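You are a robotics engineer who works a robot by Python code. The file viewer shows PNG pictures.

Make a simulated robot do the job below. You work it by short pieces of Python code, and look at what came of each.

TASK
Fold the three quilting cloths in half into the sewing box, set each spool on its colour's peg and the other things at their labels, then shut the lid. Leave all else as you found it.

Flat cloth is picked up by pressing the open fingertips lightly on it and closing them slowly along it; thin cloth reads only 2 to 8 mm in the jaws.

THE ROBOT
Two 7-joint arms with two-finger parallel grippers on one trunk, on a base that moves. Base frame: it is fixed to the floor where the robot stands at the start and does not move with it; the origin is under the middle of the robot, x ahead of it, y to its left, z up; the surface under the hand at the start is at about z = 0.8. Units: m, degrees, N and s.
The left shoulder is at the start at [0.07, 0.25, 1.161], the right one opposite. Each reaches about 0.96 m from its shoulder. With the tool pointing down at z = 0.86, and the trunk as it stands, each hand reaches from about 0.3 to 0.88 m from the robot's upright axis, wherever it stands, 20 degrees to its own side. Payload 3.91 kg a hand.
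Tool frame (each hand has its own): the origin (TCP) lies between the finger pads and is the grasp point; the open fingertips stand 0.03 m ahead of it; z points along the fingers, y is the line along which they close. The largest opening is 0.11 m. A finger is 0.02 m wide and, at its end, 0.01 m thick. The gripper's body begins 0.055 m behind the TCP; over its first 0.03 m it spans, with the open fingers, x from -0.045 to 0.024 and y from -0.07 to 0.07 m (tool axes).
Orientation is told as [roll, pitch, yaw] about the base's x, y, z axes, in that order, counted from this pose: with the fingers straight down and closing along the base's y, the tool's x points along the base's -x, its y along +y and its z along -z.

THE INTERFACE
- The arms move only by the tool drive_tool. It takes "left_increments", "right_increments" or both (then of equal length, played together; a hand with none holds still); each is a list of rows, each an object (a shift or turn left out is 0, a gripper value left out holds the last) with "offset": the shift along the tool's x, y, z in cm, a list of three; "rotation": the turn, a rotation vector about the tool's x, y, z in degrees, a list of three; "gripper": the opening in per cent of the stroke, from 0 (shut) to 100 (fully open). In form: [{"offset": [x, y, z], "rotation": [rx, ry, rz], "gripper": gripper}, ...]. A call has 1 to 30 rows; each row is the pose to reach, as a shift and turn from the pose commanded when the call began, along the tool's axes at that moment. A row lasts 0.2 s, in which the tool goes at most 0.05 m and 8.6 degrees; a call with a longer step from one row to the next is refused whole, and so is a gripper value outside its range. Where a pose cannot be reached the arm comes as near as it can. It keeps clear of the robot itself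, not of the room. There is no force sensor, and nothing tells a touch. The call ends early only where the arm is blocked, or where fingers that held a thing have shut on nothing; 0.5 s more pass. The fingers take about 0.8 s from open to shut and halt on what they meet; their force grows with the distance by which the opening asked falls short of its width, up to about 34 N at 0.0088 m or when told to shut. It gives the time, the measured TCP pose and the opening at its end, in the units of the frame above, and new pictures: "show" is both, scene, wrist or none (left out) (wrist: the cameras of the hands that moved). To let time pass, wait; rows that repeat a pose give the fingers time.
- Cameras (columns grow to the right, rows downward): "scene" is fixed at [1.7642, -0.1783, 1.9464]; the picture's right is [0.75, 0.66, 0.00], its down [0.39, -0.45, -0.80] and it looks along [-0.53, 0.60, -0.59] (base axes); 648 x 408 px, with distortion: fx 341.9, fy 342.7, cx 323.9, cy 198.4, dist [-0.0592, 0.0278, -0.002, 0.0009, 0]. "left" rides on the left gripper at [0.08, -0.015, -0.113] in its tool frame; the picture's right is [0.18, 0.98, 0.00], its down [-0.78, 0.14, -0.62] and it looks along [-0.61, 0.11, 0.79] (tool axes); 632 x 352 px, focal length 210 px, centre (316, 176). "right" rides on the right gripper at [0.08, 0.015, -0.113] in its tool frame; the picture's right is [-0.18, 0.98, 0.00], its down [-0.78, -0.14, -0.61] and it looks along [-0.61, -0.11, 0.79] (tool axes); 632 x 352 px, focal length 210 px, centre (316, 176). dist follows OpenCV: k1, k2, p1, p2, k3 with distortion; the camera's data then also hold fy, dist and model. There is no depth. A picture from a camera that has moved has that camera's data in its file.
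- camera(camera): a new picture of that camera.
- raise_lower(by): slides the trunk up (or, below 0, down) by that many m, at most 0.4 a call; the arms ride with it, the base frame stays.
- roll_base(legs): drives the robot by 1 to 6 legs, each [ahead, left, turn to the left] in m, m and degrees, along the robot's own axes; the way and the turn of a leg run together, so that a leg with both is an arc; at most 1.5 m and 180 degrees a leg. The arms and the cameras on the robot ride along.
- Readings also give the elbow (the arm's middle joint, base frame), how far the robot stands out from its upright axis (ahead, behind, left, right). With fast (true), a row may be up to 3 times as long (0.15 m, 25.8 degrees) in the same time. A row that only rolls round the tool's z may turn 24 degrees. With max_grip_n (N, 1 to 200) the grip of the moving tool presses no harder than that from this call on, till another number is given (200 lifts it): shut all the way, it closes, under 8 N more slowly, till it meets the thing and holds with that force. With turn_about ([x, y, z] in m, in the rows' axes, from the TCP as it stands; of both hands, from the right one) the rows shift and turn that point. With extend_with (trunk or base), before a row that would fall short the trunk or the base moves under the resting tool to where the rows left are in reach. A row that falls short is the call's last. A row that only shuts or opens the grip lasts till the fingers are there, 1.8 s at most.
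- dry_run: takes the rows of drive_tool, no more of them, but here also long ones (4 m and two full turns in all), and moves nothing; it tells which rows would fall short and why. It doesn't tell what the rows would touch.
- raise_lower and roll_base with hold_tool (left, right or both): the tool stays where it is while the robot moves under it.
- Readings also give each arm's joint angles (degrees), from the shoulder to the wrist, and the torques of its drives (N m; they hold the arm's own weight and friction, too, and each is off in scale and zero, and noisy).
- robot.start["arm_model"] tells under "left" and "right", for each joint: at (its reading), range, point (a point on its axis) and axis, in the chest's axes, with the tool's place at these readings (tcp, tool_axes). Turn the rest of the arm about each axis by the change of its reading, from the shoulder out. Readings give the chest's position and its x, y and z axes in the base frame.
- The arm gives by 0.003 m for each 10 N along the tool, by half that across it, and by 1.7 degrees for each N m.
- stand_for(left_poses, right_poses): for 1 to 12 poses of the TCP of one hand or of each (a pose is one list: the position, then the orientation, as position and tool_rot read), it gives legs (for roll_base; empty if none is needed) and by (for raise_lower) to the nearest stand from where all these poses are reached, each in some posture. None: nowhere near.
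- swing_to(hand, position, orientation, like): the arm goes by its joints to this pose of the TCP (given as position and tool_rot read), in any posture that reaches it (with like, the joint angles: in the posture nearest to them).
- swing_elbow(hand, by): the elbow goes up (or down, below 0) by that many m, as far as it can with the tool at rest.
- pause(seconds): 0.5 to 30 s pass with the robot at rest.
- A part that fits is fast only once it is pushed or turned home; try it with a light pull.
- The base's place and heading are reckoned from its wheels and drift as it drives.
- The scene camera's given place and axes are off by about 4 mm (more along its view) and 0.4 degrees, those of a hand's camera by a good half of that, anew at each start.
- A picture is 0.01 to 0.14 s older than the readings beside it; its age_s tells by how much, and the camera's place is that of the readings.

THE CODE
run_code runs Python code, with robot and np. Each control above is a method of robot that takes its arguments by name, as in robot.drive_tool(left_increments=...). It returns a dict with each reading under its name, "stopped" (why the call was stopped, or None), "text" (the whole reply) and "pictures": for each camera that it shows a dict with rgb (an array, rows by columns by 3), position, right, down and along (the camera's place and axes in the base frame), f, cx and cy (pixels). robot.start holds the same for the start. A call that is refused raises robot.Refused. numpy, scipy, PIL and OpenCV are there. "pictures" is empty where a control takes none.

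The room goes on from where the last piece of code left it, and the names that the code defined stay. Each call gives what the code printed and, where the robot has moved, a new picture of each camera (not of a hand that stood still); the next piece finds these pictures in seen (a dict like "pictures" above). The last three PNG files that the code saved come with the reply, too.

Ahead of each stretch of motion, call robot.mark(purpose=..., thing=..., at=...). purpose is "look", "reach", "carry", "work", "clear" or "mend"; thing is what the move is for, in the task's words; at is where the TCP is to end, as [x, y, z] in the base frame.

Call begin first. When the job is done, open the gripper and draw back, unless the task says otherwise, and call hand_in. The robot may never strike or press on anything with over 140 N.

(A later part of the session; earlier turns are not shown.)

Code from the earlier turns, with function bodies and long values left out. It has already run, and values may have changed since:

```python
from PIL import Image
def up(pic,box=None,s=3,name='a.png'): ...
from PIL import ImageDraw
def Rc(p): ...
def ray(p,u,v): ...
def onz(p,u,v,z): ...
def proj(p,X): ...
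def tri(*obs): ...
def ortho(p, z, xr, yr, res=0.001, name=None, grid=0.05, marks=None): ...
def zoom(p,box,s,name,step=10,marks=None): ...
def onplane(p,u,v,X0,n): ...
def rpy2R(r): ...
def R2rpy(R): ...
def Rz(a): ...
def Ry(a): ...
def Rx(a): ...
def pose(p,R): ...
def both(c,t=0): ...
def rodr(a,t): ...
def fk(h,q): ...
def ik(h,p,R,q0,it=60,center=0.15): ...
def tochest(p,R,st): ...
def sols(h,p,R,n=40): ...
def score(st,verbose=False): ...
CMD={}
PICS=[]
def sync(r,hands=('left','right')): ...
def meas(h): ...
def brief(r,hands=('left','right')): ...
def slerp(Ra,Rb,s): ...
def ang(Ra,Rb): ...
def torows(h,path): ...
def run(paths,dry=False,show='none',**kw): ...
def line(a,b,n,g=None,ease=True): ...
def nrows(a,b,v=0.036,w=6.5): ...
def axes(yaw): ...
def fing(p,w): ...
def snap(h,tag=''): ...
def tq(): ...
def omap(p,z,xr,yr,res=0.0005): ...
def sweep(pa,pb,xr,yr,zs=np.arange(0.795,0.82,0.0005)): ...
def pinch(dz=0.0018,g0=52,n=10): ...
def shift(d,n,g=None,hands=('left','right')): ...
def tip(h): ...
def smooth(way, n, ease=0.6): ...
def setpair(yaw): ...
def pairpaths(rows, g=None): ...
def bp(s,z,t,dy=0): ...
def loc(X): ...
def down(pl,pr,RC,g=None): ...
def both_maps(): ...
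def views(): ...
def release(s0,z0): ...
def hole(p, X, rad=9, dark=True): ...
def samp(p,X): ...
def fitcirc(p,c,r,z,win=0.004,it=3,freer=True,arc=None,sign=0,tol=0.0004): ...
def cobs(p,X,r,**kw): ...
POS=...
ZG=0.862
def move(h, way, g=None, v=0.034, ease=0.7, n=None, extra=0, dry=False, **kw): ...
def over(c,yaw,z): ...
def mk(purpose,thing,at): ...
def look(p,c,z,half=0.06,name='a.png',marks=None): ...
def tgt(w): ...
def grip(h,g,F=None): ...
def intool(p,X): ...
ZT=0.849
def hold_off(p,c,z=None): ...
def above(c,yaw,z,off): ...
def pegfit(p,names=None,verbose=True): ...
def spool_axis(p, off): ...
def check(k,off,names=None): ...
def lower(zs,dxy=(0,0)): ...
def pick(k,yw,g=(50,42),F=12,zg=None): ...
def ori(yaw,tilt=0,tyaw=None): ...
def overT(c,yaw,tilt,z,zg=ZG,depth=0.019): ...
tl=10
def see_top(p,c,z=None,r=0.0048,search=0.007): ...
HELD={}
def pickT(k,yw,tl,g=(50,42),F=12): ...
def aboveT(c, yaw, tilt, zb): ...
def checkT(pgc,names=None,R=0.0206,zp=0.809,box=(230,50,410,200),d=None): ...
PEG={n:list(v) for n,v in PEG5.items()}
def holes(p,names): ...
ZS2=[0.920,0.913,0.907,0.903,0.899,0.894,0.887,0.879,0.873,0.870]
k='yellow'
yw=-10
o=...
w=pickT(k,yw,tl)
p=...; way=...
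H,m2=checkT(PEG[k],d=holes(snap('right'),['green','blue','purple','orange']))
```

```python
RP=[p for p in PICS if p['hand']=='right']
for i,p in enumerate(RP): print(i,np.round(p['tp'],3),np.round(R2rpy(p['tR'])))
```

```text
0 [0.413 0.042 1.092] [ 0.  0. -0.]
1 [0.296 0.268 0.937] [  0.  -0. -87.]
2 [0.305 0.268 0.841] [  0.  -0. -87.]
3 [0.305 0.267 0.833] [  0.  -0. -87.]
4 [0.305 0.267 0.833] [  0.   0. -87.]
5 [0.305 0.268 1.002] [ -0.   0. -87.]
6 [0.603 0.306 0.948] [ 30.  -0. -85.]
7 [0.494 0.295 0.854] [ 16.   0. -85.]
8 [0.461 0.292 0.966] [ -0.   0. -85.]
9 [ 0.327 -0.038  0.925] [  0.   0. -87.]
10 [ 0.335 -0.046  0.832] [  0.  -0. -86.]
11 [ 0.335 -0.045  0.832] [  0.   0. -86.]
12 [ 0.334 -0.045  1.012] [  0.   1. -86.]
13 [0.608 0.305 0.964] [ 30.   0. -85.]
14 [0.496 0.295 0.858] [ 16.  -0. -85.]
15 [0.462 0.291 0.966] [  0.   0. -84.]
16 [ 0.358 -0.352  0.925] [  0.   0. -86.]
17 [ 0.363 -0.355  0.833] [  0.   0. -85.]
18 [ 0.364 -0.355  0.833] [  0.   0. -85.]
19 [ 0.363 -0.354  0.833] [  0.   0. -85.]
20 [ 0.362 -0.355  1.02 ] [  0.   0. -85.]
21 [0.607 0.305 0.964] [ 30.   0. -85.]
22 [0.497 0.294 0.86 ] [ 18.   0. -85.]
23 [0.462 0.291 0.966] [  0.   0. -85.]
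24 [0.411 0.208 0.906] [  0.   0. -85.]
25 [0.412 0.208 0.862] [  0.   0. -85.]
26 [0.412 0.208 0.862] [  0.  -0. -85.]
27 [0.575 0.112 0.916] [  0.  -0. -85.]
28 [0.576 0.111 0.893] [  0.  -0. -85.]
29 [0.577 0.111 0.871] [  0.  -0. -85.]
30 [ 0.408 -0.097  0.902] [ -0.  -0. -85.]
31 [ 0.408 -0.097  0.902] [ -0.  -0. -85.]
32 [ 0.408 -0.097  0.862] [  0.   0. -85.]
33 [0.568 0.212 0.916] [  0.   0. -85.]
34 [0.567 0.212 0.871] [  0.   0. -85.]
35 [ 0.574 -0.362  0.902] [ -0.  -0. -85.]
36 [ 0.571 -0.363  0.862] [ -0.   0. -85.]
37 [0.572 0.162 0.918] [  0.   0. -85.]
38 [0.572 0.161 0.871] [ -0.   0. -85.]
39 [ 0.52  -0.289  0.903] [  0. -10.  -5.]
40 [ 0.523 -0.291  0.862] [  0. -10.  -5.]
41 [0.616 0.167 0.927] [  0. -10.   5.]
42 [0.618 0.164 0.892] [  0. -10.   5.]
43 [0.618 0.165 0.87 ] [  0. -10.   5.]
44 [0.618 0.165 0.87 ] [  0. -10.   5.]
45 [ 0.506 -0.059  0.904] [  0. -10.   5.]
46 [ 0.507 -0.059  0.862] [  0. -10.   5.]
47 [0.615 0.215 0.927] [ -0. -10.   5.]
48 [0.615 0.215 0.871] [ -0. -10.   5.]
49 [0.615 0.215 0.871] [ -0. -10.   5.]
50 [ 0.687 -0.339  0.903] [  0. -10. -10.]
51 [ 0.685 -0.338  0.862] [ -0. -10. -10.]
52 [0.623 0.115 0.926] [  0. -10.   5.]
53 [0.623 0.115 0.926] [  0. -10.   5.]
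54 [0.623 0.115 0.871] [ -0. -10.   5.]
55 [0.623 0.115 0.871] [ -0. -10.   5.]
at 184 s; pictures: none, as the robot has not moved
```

```python
def multi(idx,c,r,z,win=0.005,it=3,**kw):
    X=np.r_[c,z]
    for t in range(it):
        ob=[];rs=[]
        for i in idx:
            o=fitcirc(RP[i],X,r,X[2],win=win,**kw)
            if o and o[2]>0.45: ob.append((RP[i],)+tuple(proj(RP[i],o[0][None])[0])); rs.append((i,round(o[1],4),round(o[2],2)))
        X,res=tri(*ob); r=np.median([a[1] for a in rs]); win=max(0.002,win*0.6)
    print(X,round(r,4),rs,res); return X
print('reel1'); X1=multi([9,12,30,39,45,52,54,41],[0.6165,-0.073],0.029,0.821,sign=-1)
multi([9,12,30,39,45,52,54,41],X1[:2],0.0075,X1[2],win=0.002,sign=1)
print('reel2'); X2=multi([9,12,30,52,54,41],[0.677,-0.165],0.029,0.821,sign=-1)
print('tape dot'); X3=multi([9,12,30,39,45],[0.546,-0.176],0.0115,0.825,sign=-1)
zoom(RP[39],(180,40,580,200),3.8,'a.png'); zoom(RP[54],(130,0,300,200),6,'b.png'); zoom(RP[17],(470,130,560,210),12,'c.png')
```

```text
reel1
[ 0.6184 -0.0752  0.8201] 0.0294 [(9, np.float64(0.0294), 0.99), (12, np.float64(0.0294), 1.0), (30, np.float64(0.0293), 0.99), (39, np.float64(0.0296), 0.99), (45, np.float64(0.0296), 1.0), (52, np.float64(0.0293), 0.99), (54, np.float64(0.0292), 1.0), (41, np.float64(0.0292), 1.0)] [0.0015, 0.0024, 0.0012, 0.0021, 0.0015, 0.0008, 0.001, 0.0008]
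[ 0.6183 -0.0752  0.8202] 0.008 [(9, np.float64(0.0081), 1.0), (12, np.float64(0.0079), 1.0), (30, np.float64(0.0081), 1.0), (39, np.float64(0.008), 1.0), (45, np.float64(0.0078), 1.0), (52, np.float64(0.008), 1.0), (54, np.float64(0.0081), 1.0), (41, np.float64(0.0081), 0.99)] [0.0015, 0.0023, 0.0012, 0.002, 0.0015, 0.0008, 0.0011, 0.0007]
reel2
[ 0.6763 -0.1659  0.8215] 0.0292 [(9, np.float64(0.0292), 0.98), (12, np.float64(0.0293), 0.99), (30, np.float64(0.0292), 1.0), (52, np.float64(0.0292), 0.99), (54, np.float64(0.0291), 0.96), (41, np.float64(0.0292), 0.97)] [0.0007, 0.0012, 0.0008, 0.0009, 0.0007, 0.0007]
tape dot
[ 0.5466 -0.1779  0.8221] 0.0124 [(9, np.float64(0.0124), 1.0), (12, np.float64(0.0125), 1.0), (30, np.float64(0.0123), 1.0), (39, np.float64(0.0124), 1.0), (45, np.float64(0.0124), 1.0)] [0.0006, 0.0018, 0.0013, 0.0013, 0.002]
at 184 s; pictures: a.png, b.png, c.png
```

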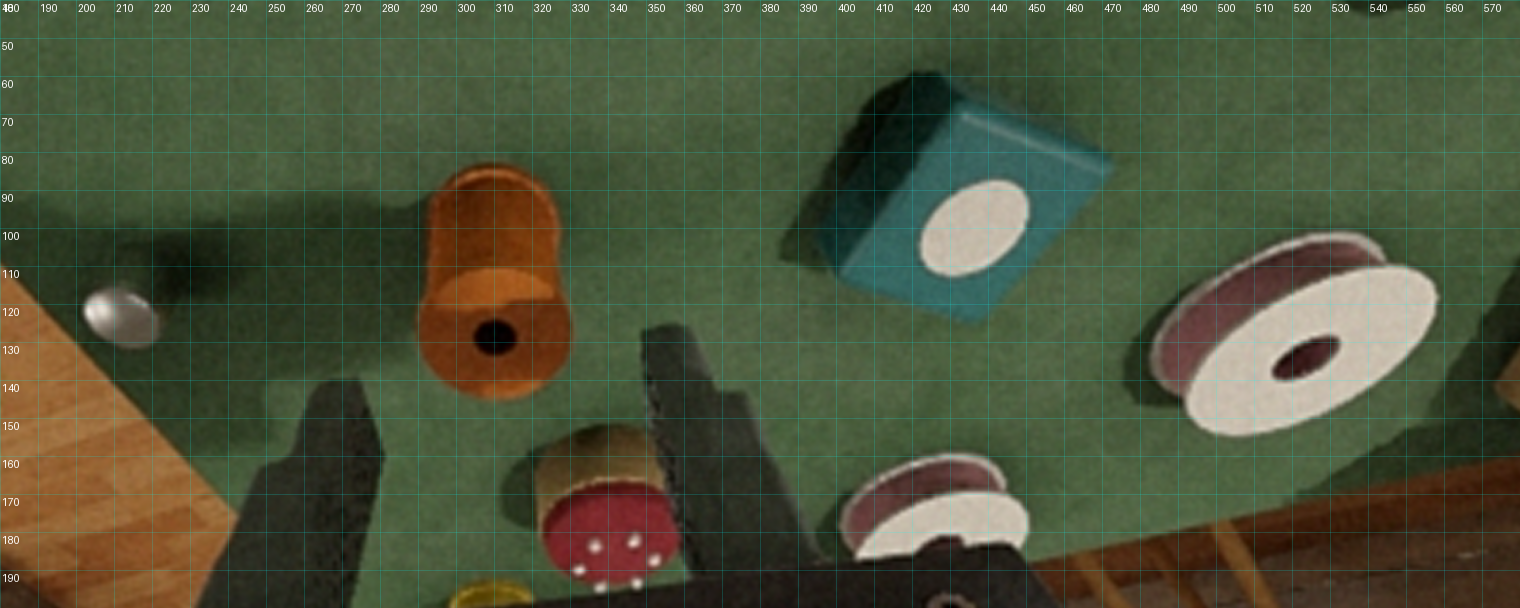

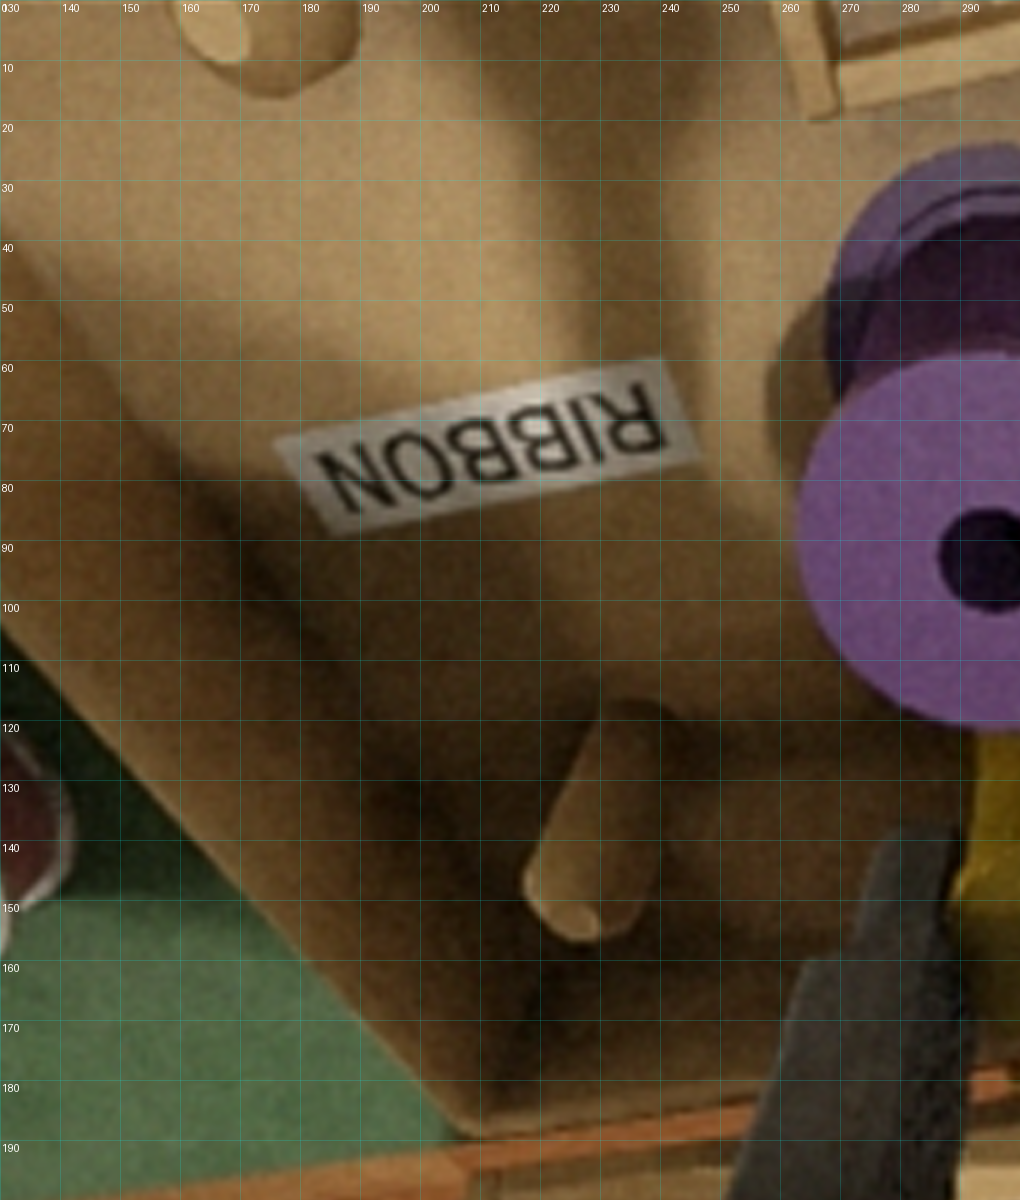

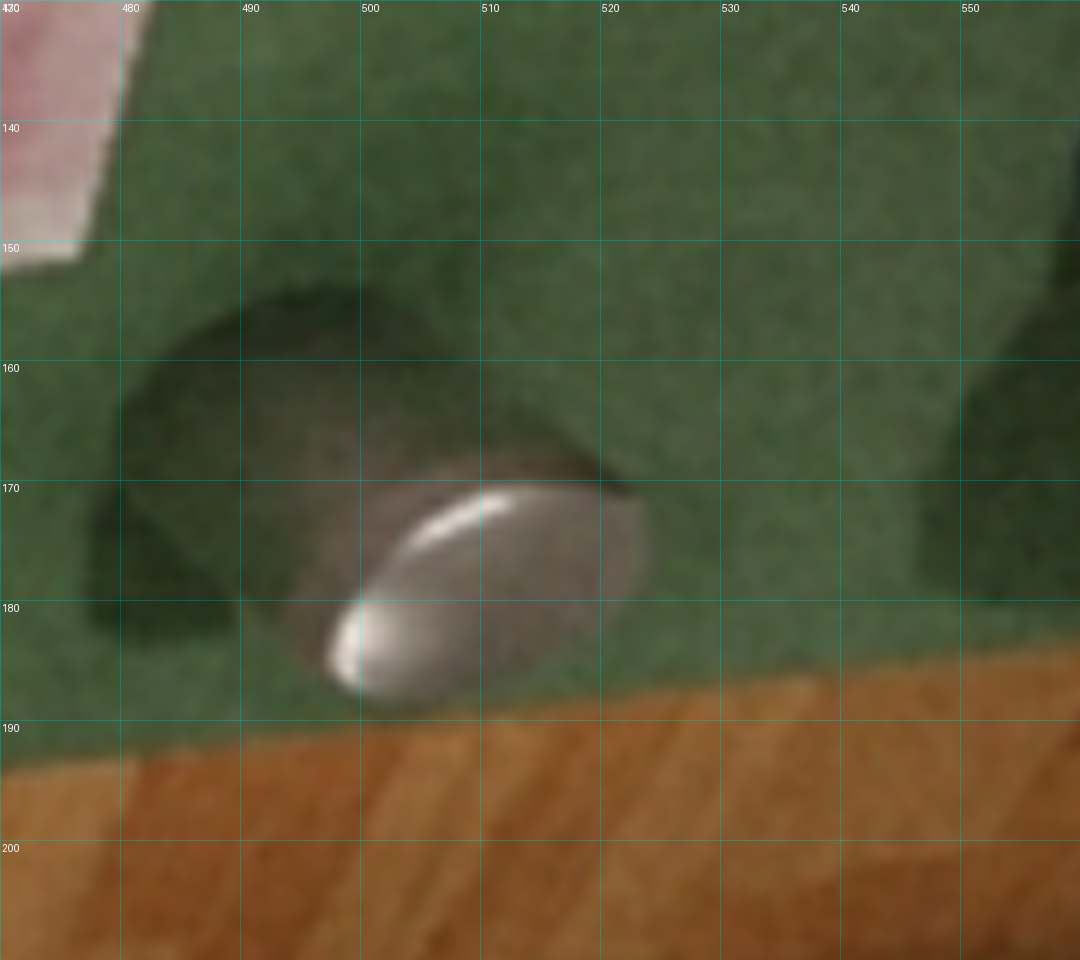

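```python
def crop_ov(p,X,half,s,curves,gain=1.0):
    u,v=proj(p,np.array([X]))[0]; box=(u-half,v-half,u+half,v+half)
    q=dict(p); c=p['rgb'].astype(float)
    u0,v0=int(np.clip(u,half,631-half)),int(np.clip(v,half,351-half)); m=np.percentile(c[v0-half:v0+half,u0-half:u0+half].max(2),90)
    q['rgb']=np.clip(255*(c/max(m*1.15,40))**0.8,0,255).astype(np.uint8)
    im=zoom(q,box,s,None,step=0); dr=ImageDraw.Draw(im)
    for P,col in curves:
        for a,b in proj(p,P): x,y=(a-box[0])*s,(b-box[1])*s; dr.ellipse([x-1,y-1,x+1,y+1],fill=col)
    return im
th=np.radians(np.arange(0,360,15)); U=np.c_[np.cos(th),np.sin(th),0*th]
def circ(c,z,r): return np.r_[c[0],c[1],z]+r*U
def sheet(ims,name,cols=3):
    w,h=ims[0].size; S=Image.new('RGB',(w*min(cols,len(ims)),h*((len(ims)+cols-1)//cols)))
    for i,im in enumerate(ims): S.paste(im,(w*(i%cols),h*(i//cols)))
    S.save(name)
print(tri((RP[54],225,153.5),(RP[53],240.3,112.4)))
RB=np.array([0.623,0.049]); 
cur=[(circ(RB,0.809,0.0062),(0,255,0)),(circ(RB,0.846,0.0062),(0,255,255)),(circ(RB,0.852,0.004),(255,0,255))]
sheet([crop_ov(RP[i],np.r_[RB,0.83],30,8,cur) for i in (53,54,41,43,47,48)],'a.png')
ortho(RP[45],0.839,(0.47,0.70),(-0.02,0.26),0.00025,'b.png',grid=0.01)
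ortho(RP[53],0.839,(0.50,0.72),(-0.02,0.26),0.00025,'c.png',grid=0.01,marks=[RB])
```

```text
(array([0.6184, 0.0508, 0.8536]), [0.0001, 0.0001])
at 184 s; pictures: a.png, b.png, c.png
```

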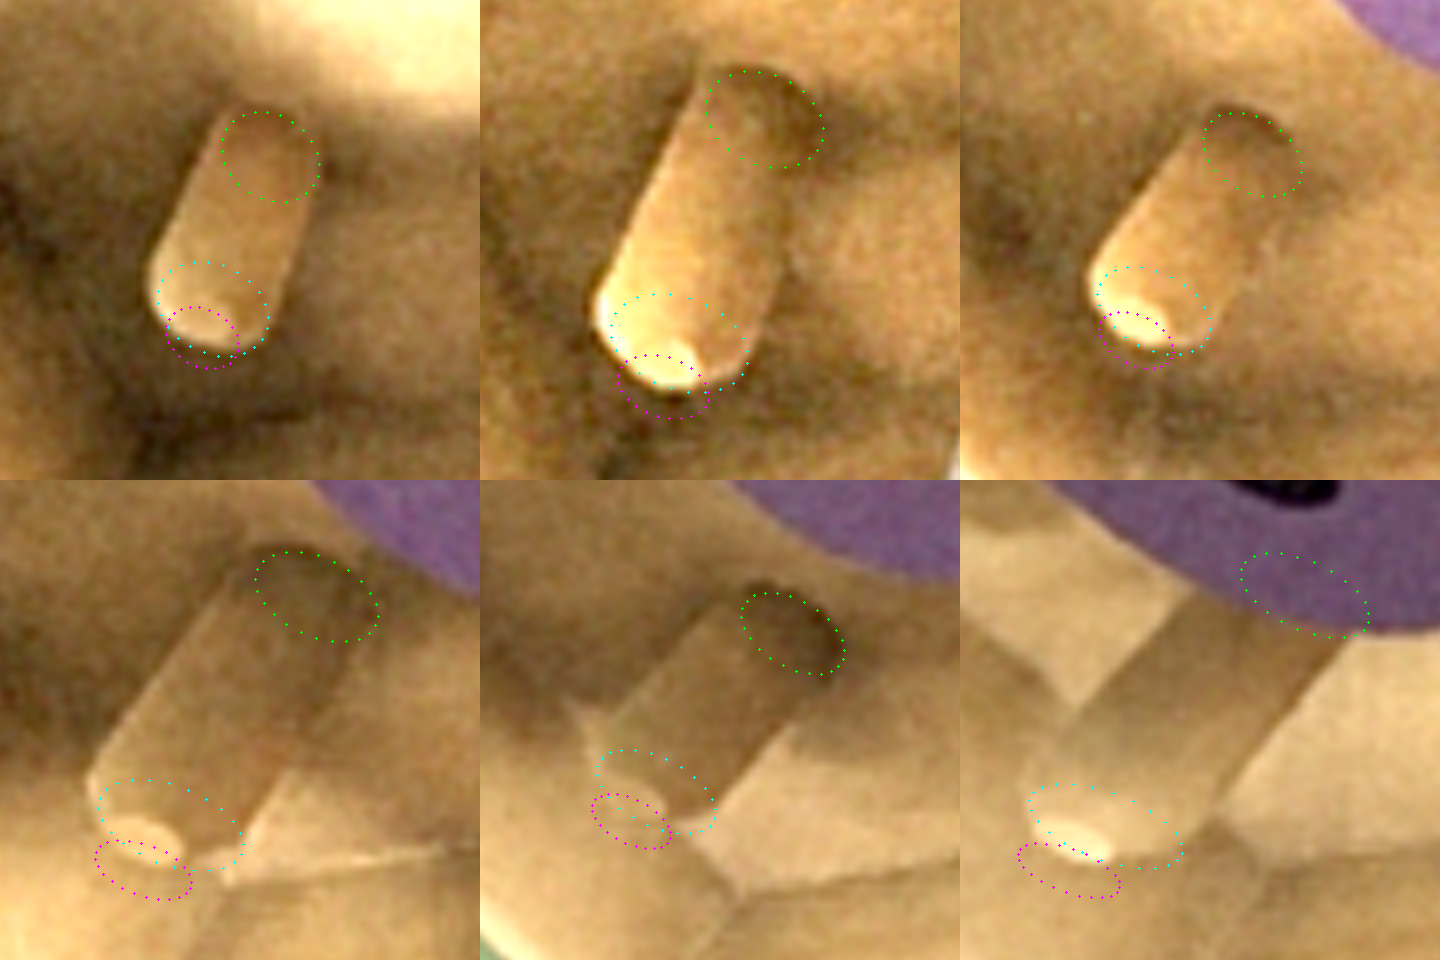

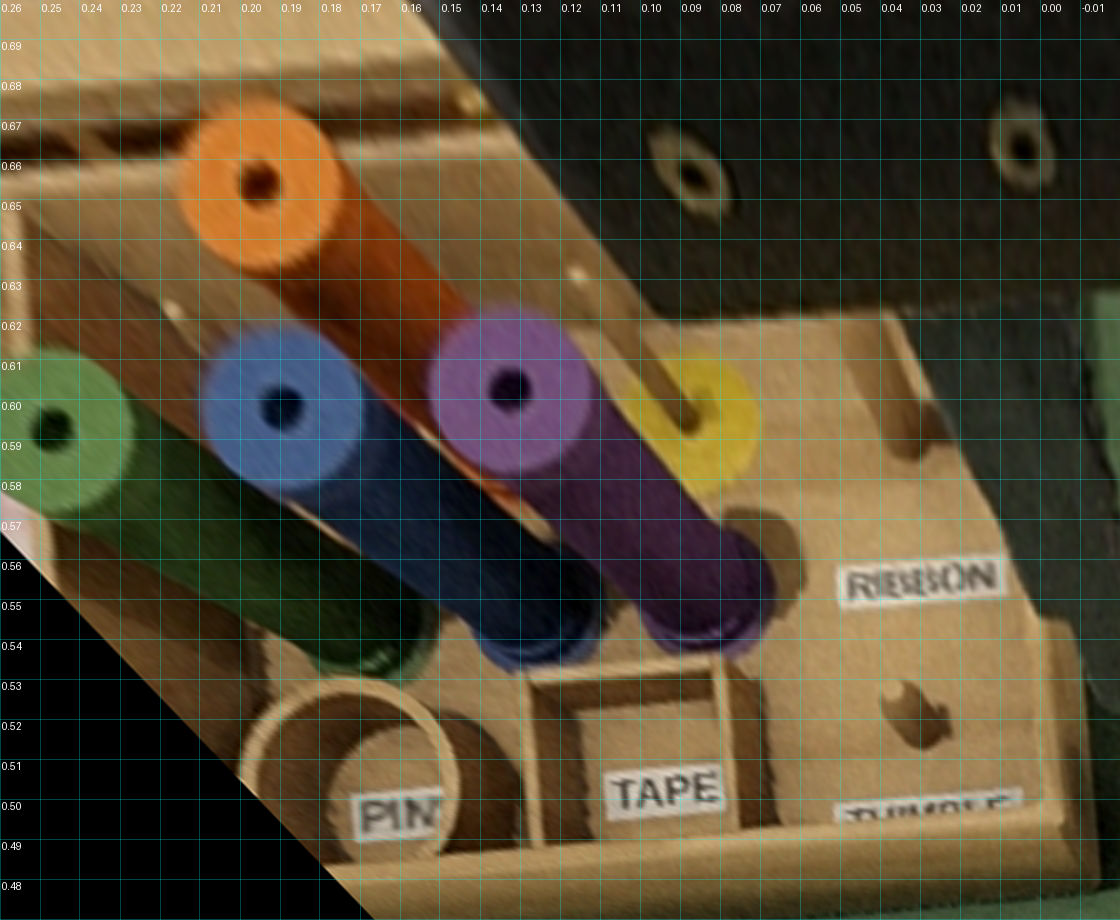

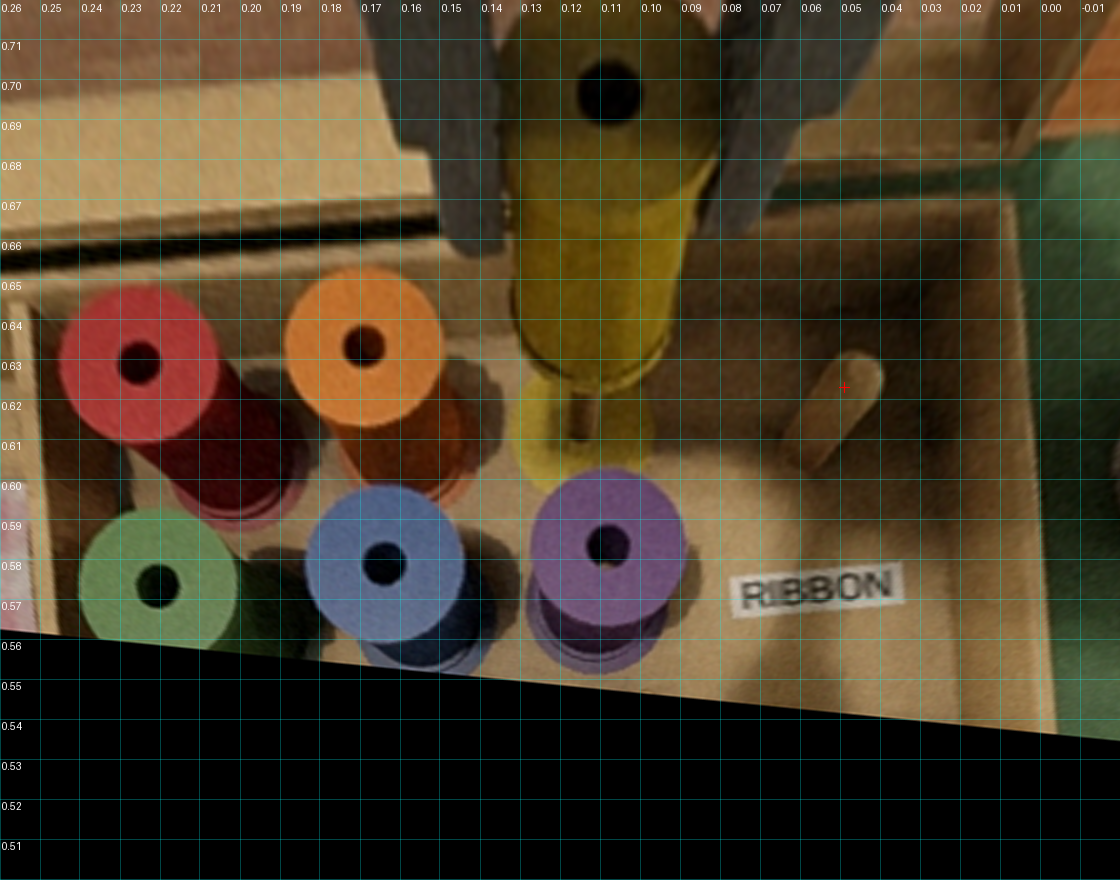

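```python
RB=np.array([0.622,0.0488]); dH=np.array([0.0002,0.0005])  # landmark offset in the pictures that gave RB
mk('clear','yellow spool',list(CMD['right'][0][:2])+[0.91])
grip('right',35)
p=CMD['right'][0]
run({'right':[(np.r_[p[:2],z],CMD['right'][1],None) for z in (0.875,0.885,0.898)]})
k='reel1'; yw=5; POS[k]=[0.6195,-0.0765]; ZR=0.8205
def overR(c,yaw,tilt,z,depth=0.025): return overT(c,yaw,tilt,z,depth=depth)
mk('reach','ribbon reel',overR(POS[k],yw,tl,0.842))
way=[[p[0]-0.008,p[1]-0.025,0.915,5,tl],[0.612,-0.04,0.912,5,tl],tgt(overR(POS[k],yw,tl,0.885))]
move('right',way,g=(35,72),v=0.028)
A=snap('right'); o=see_top(A,POS[k],ZR,r=0.008); print(o,fitcirc(A,o[0],0.0293,ZR,sign=-1)); look(A,o[0],ZR,name='c.png')
```

```text
t 185.0 stopped None
  right [0.6229 0.1155 0.8708] [0.0, -10.2, 4.7] w 0.038 err mm [-0.3 -1.5  0.8] q [  87.    5. -101.   64.  -96.   72. -124.]
t 186.1 stopped None
  right [0.6222 0.115  0.8986] [0.1, -10.2, 4.7] w 0.038 err mm [-1.  -2.   0.6] q [  90.    6. -101.   65.  -94.   74. -124.]
t 188.2 stopped None
  right [ 0.615  -0.0751  0.8852] [0.0, -10.0, 4.7] w 0.079 err mm [-0.8 -1.9  0.7] q [  90.   29. -102.   81.  -96.   71. -131.]
(array([ 0.6195, -0.0762,  0.8205]), np.float64(0.008112159423048878), 1.0) (array([ 0.6194, -0.0763,  0.8205]), np.float64(0.0293086272802331), 0.9333333333333333)
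at 188 s; pictures: scene, right, c.png
```

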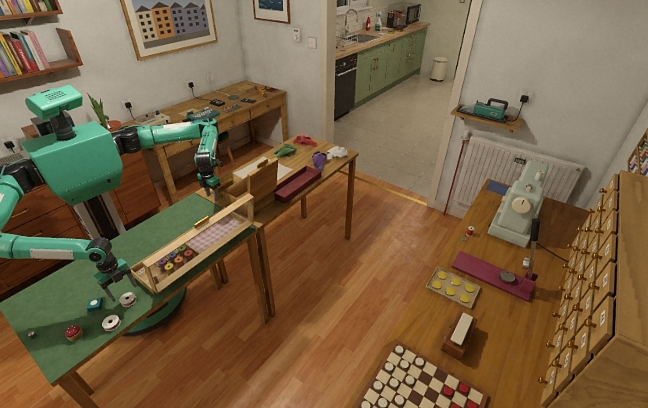

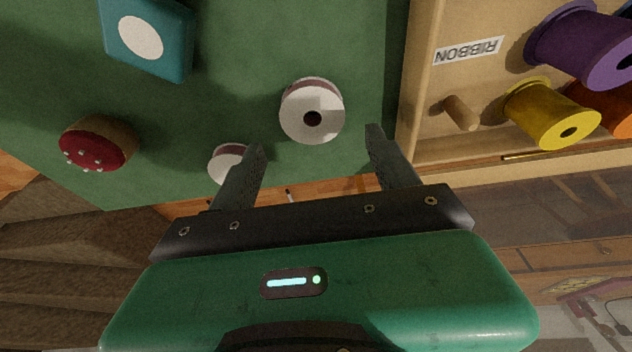

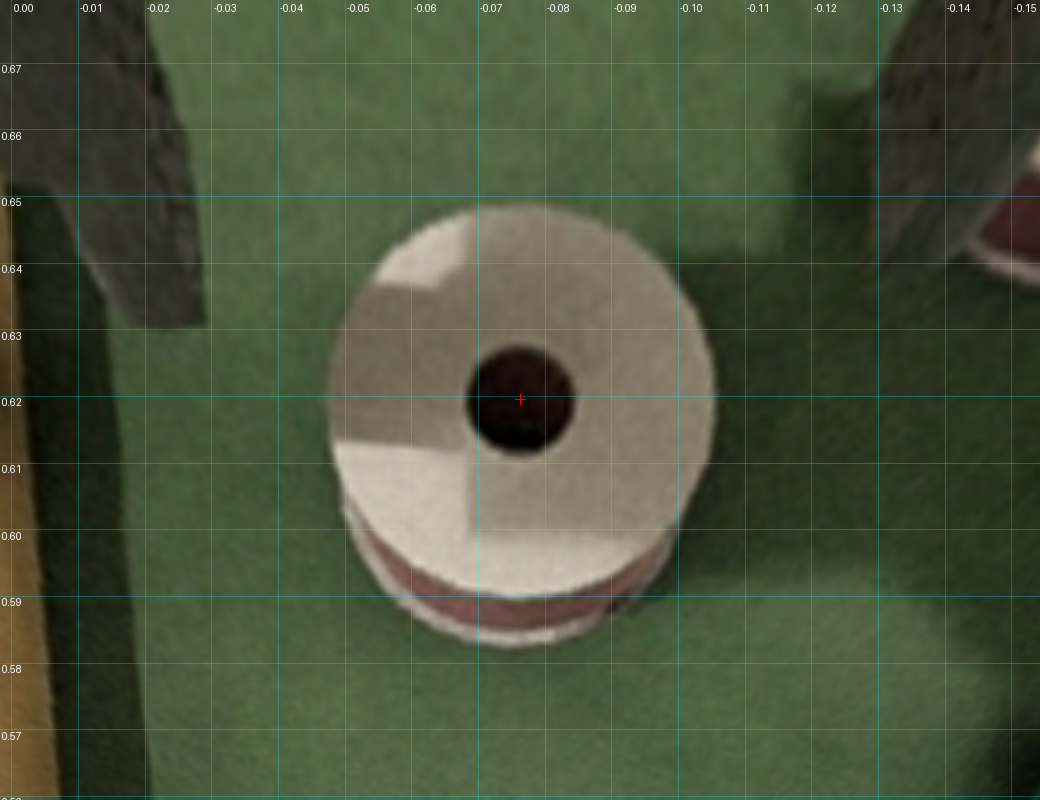

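```python
def pickR(k,yw,tl,zg=0.8405):
    move('right',[tgt(overR(POS[k],yw,tl,zg))],g=(72,66),v=0.012)
    r=grip('right',0,12); Cc=snap('right'); o=see_top(Cc,POS[k],ZR,r=0.008); print('held',o,fitcirc(Cc,o[0],0.0293,ZR,sign=-1))
    print('tri',tri((A,)+tuple(proj(A,np.r_[POS[k],ZR][None])[0]),(Cc,)+tuple(proj(Cc,o[0][None])[0])))
    HELD.update(top=intool(Cc,o[0]),ax=Cc['tR'].T@[0,0,-1.],h=0.021,r=0.0293,hr=0.008,pic=Cc); print(HELD['top'],HELD['ax']); return r['right_gripper_width']
POS[k]=o[0][:2]
w=pickR(k,yw,tl)
if 0.05<w<0.062:
    p=CMD['right'][0]; e=tgt(aboveT(RB,5,tl,0.864))
    mk('carry','ribbon reel',aboveT(RB,5,tl,0.83))
    way=[[p[0],p[1]+0.002,0.88,yw,tl],[p[0]-0.002,p[1]+0.03,0.91,yw,tl],[e[0]-0.002,e[1]-0.025,0.913,5,tl],e]
    move('right',way,v=0.022)
    d=holes(snap('right'),['blue','purple','orange'])-dH; H,miss=checkT(RB,d=d,R=0.0066,box=(220,40,410,200))
```

```text
t 189.4 stopped None
  right [ 0.6152 -0.0744  0.8412] [-0.2, -9.9, 4.7] w 0.073 err mm [-0.6 -1.5  1.2] q [  86.   28. -104.   79.  -98.   67. -131.]
t 191.1 stopped None
  right [ 0.615  -0.0747  0.8415] [0.1, -10.3, 4.7] w 0.0568 err mm [-0.8 -1.8  1.5] q [  86.   28. -104.   79.  -98.   66. -131.]
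held (array([ 0.6189, -0.0764,  0.8205]), np.float64(0.008233201509861182), 1.0) (array([ 0.6189, -0.0763,  0.8205]), np.float64(0.029431374239972354), 0.8888888888888888)
tri (array([ 0.6208, -0.0765,  0.8183]), [0.0001, 0.0001])
[ 0.     -0.0021  0.0213] [ 0.1788 -0.0017  0.9839]
t 193.3 stopped None
  right [0.6185 0.0504 0.9072] [0.1, -10.1, 4.7] w 0.0568 err mm [-0.6 -1.8  1.7] q [  90.   15. -101.   73.  -95.   74. -125.]
   hole blue [0.5 1.1] 1.0
   hole purple [0.5 0.9] 1.0
   hole orange [0.4 1.3] 1.0
top in tool [-0.0001 -0.002   0.0214] (was [ 0.     -0.0021  0.0213] ) bottom [0.6224 0.0488 0.8652] peg [0.6223 0.0494] miss mm [-0.2  0.6]
at 193 s; pictures: scene, right, a.png
```

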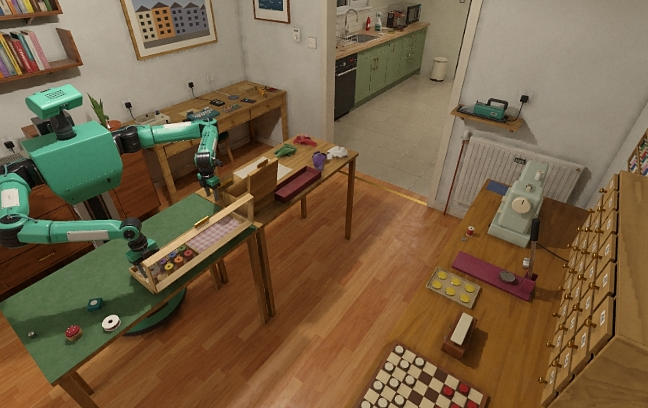

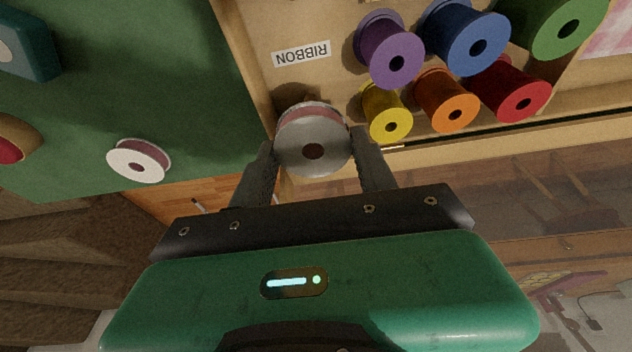

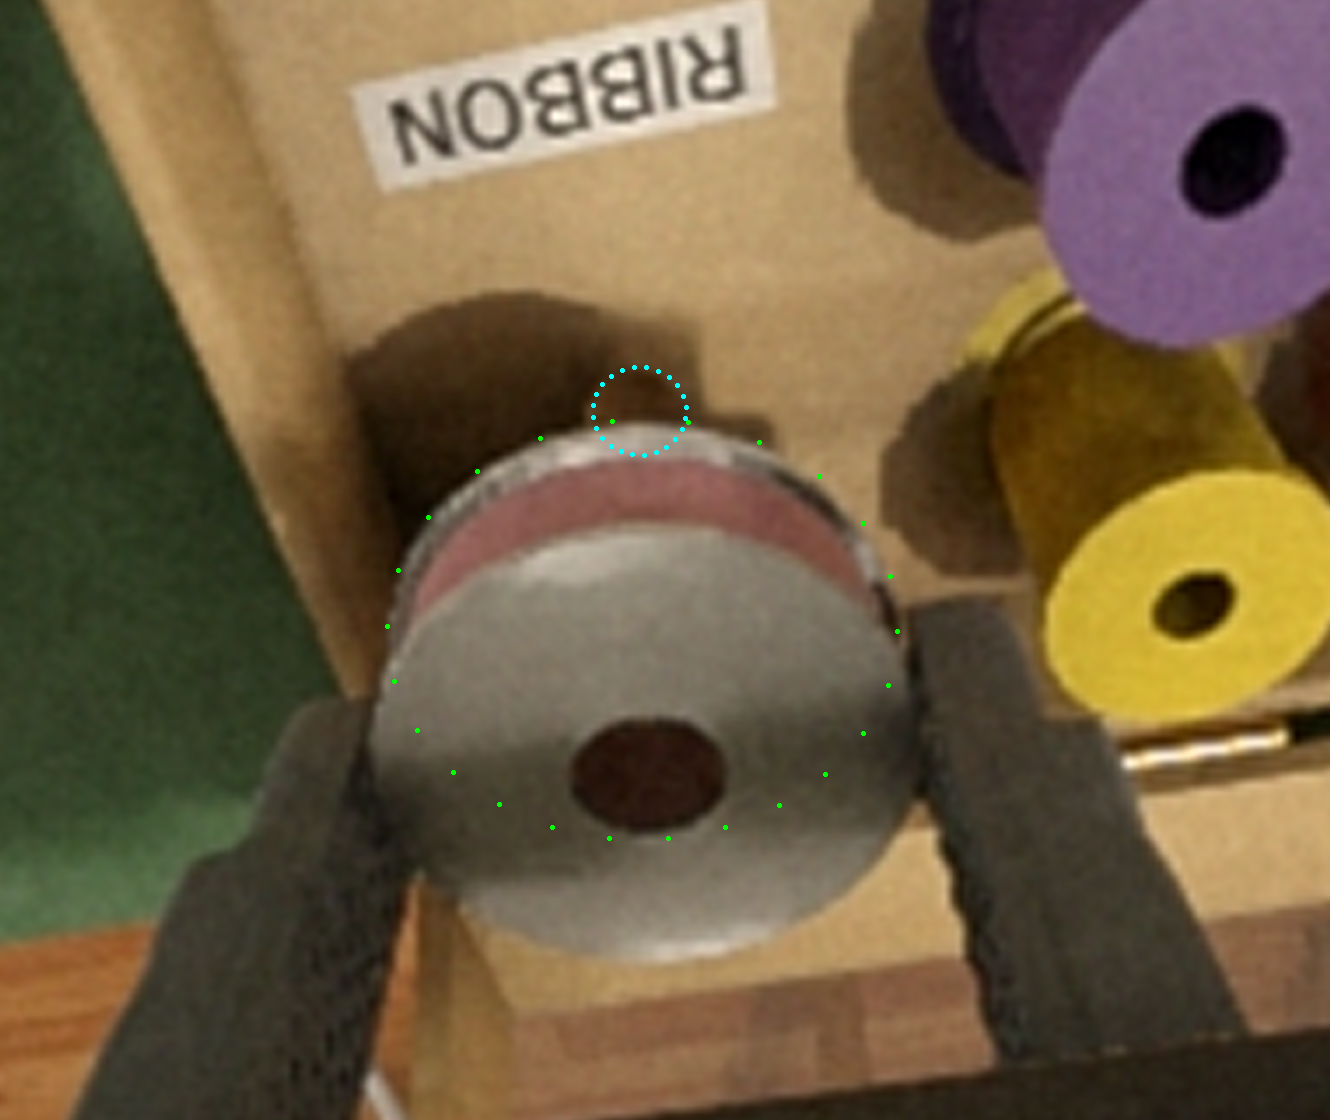

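```python
lower([0.900,0.895,0.890,0.885,0.880,0.875,0.872],(-0.0006,0.0004))
d=holes(snap('right'),['blue','purple','orange'])-dH; H,miss=checkT(RB,d=d,R=0.0033,zp=0.850,box=(220,40,410,200))
```

```text
t 195.0 stopped None
  right [0.618  0.0511 0.8726] [0.0, -10.1, 4.7] w 0.0568 err mm [-0.5 -1.5  0.6] q [  88.   14. -102.   72.  -97.   71. -124.]
   hole blue [0.6 0.9] 1.0
   hole purple [0.6 0.8] 1.0
   hole orange [0.6 1.2] 1.0
top in tool [-0.0004 -0.0023  0.0214] (was [ 0.     -0.0021  0.0213] ) bottom [0.6223 0.0491 0.8306] peg [0.6224 0.0493] miss mm [0.1 0.1]
at 195 s; pictures: scene, right, a.png
```

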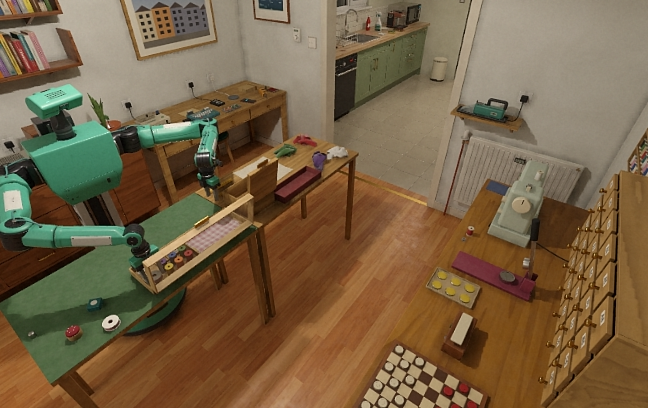

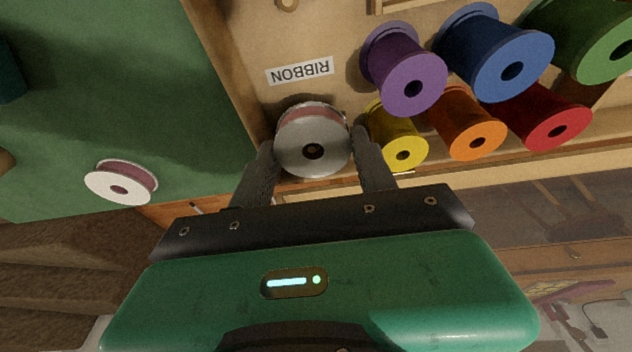

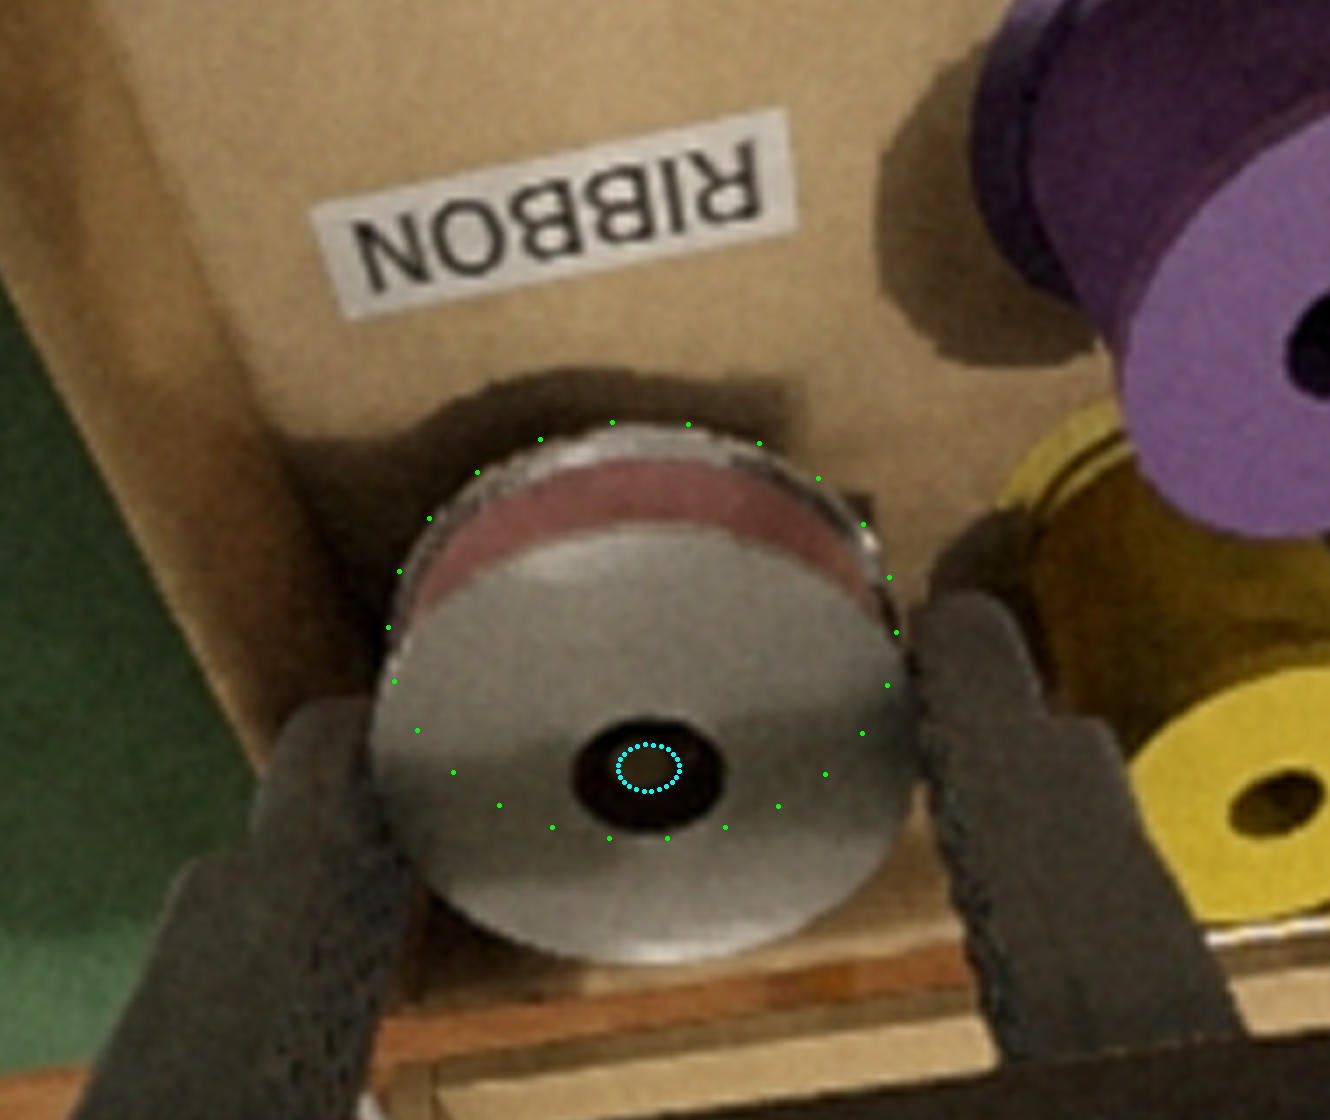

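```python
mk('clear','ribbon reel',list(CMD['right'][0][:2])+[0.905])
grip('right',58)
H2=snap('right'); zoom(H2,(220,40,410,200),6,'b.png',step=0)
for z in (0.828,0.829,0.830): print(fitcirc(H2,RB,0.0293,z,sign=-1))
p=CMD['right'][0]
k='reel2'; yw=5; POS[k]=[0.6775,-0.167]
mk('reach','ribbon reel',overR(POS[k],yw,tl,0.841))
way=[[p[0],p[1],0.89,5,tl],[p[0]-0.004,p[1]-0.025,0.906,5,tl],[0.625,-0.08,0.905,3,tl],tgt(overR(POS[k],0,tl,0.885))]; yw=0
move('right',way,g=(58,72),v=0.028)
A=snap('right'); o=see_top(A,POS[k],ZR,r=0.008); print(o,fitcirc(A,o[0],0.0293,ZR,sign=-1)); look(A,o[0],ZR,name='c.png')
```

```text
t 195.7 stopped None
  right [0.6172 0.0531 0.8736] [0.3, -10.0, 4.9] w 0.0632 err mm [-1.3  0.5  1.6] q [  88.   14. -102.   72.  -97.   71. -125.]
(array([0.6241, 0.0482, 0.828 ]), np.float64(0.029420778891865597), 0.8666666666666667)
(array([0.6234, 0.0482, 0.829 ]), np.float64(0.02920849815556516), 0.8666666666666667)
(array([0.6226, 0.0483, 0.83  ]), np.float64(0.029003484261881093), 0.8666666666666667)
t 198.3 stopped None
  right [ 0.6732 -0.1653  0.8854] [0.2, -9.9, 0.0] w 0.0792 err mm [-0.8 -2.   0.9] q [  89.   31. -102.   68.  -92.   70. -142.]
(array([ 0.6786, -0.1693,  0.8205]), np.float64(0.008053468534070825), 1.0) (array([ 0.6785, -0.1693,  0.8205]), np.float64(0.0293764774139818), 0.9666666666666667)
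at 198 s; pictures: scene, right, b.png, c.png
```

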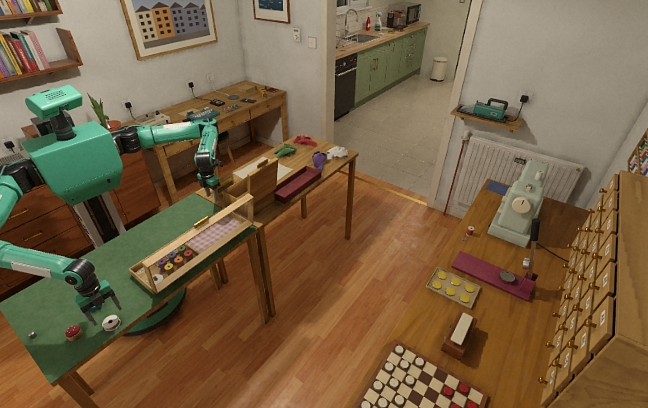

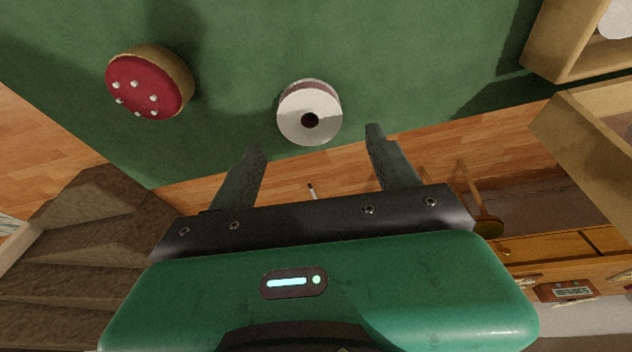

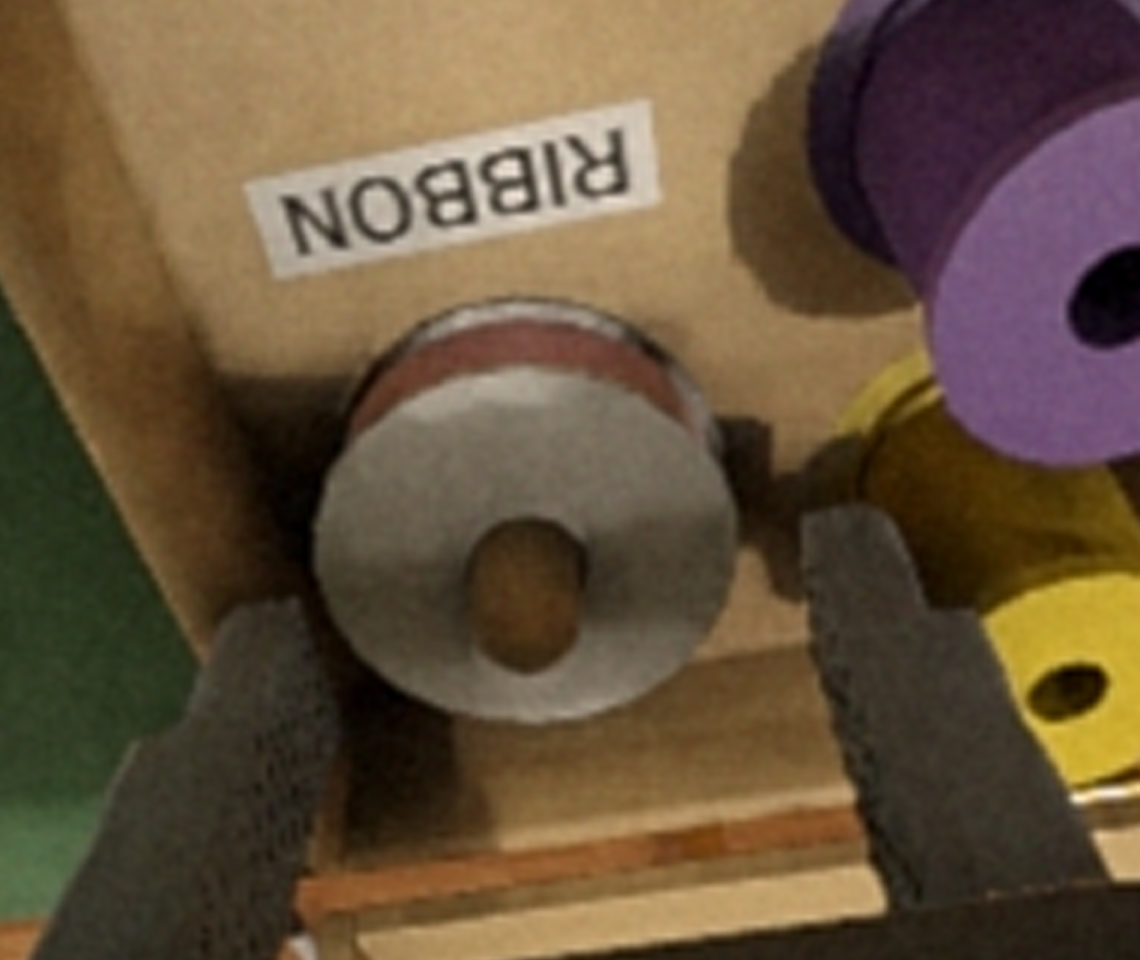

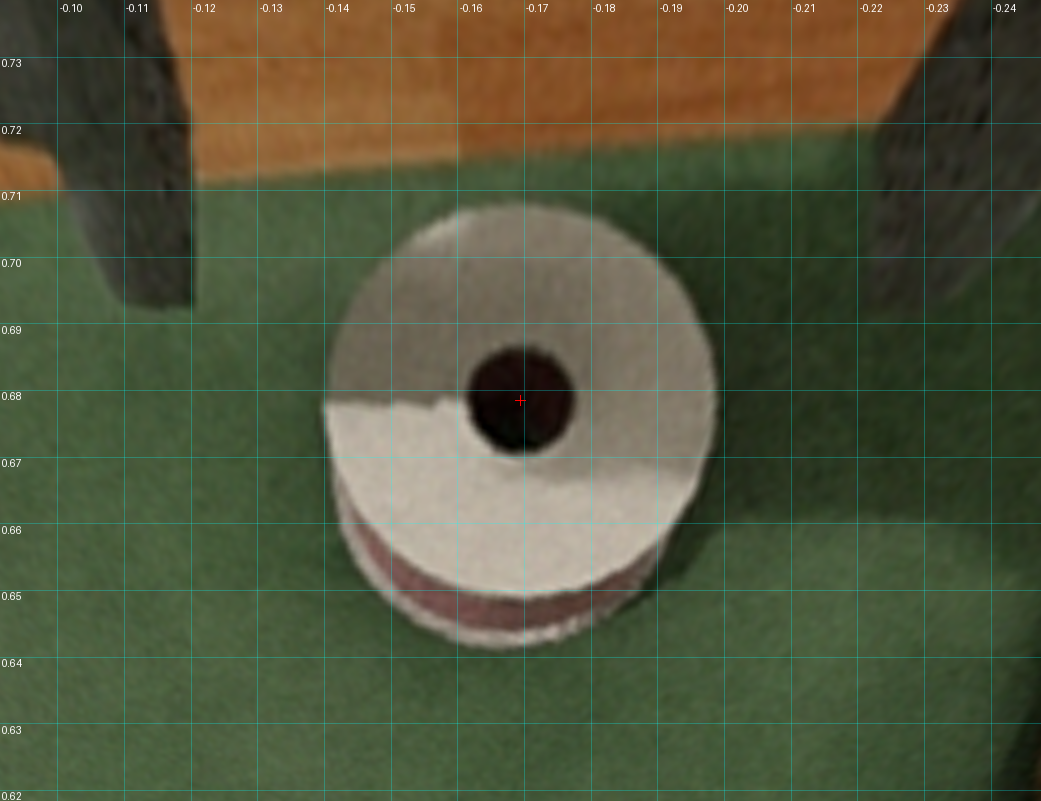

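```python
POS[k]=o[0][:2]
w=pickR(k,yw,tl,0.8425)
if 0.05<w<0.062:
    p=CMD['right'][0]; e=tgt(aboveT(RB,5,tl,0.864))
    mk('carry','ribbon reel',aboveT(RB,5,tl,0.83))
    way=[[p[0]-0.002,p[1]+0.002,0.875,yw,tl],[p[0]-0.025,p[1]+0.03,0.905,1,tl],[0.616,-0.06,0.914,4,tl],[e[0]-0.002,e[1]-0.02,0.914,5,tl],e]
    move('right',way,v=0.024)
    d=holes(snap('right'),['blue','purple','orange'])-dH; H,miss=checkT(RB,d=d,R=0.0293,zp=0.829,box=(220,40,410,200))
```

```text
t 199.4 stopped None
  right [ 0.6747 -0.1675  0.8431] [0.0, -9.8, 0.1] w 0.0722 err mm [-0.3 -1.9  1.1] q [  85.   30. -102.   65.  -94.   67. -143.]
t 201.9 stopped None
  right [ 0.6738 -0.167   0.843 ] [0.2, -10.0, 0.0] w 0.0546 err mm [-1.2 -1.4  1. ] q [  85.   30. -102.   66.  -94.   67. -143.]
held (array([ 0.6777, -0.1688,  0.8205]), np.float64(0.008216315416603927), 1.0) (array([ 0.6777, -0.1686,  0.8205]), np.float64(0.029451754727410736), 0.8666666666666667)
tri (array([ 0.6813, -0.1696,  0.8162]), [0.0002, 0.0002])
[ 0.0001 -0.0019  0.0228] [ 0.1736 -0.0034  0.9848]
t 205.4 stopped None
  right [0.6186 0.0504 0.9081] [0.2, -10.1, 5.0] w 0.0546 err mm [-0.2 -1.6  1.1] q [  91.   15. -101.   73.  -95.   74. -125.]
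   hole blue [0.5 0.2] 1.0
   hole purple [ 0.5 -0. ] 1.0
   hole orange [0.5 0.4] 1.0
top in tool [ 0.0002 -0.002   0.0228] (was [ 0.0001 -0.0019  0.0228] ) bottom [0.6226 0.0489 0.8646] peg [0.6223 0.0485] miss mm [-0.4 -0.4]
at 205 s; pictures: scene, right, a.png
```

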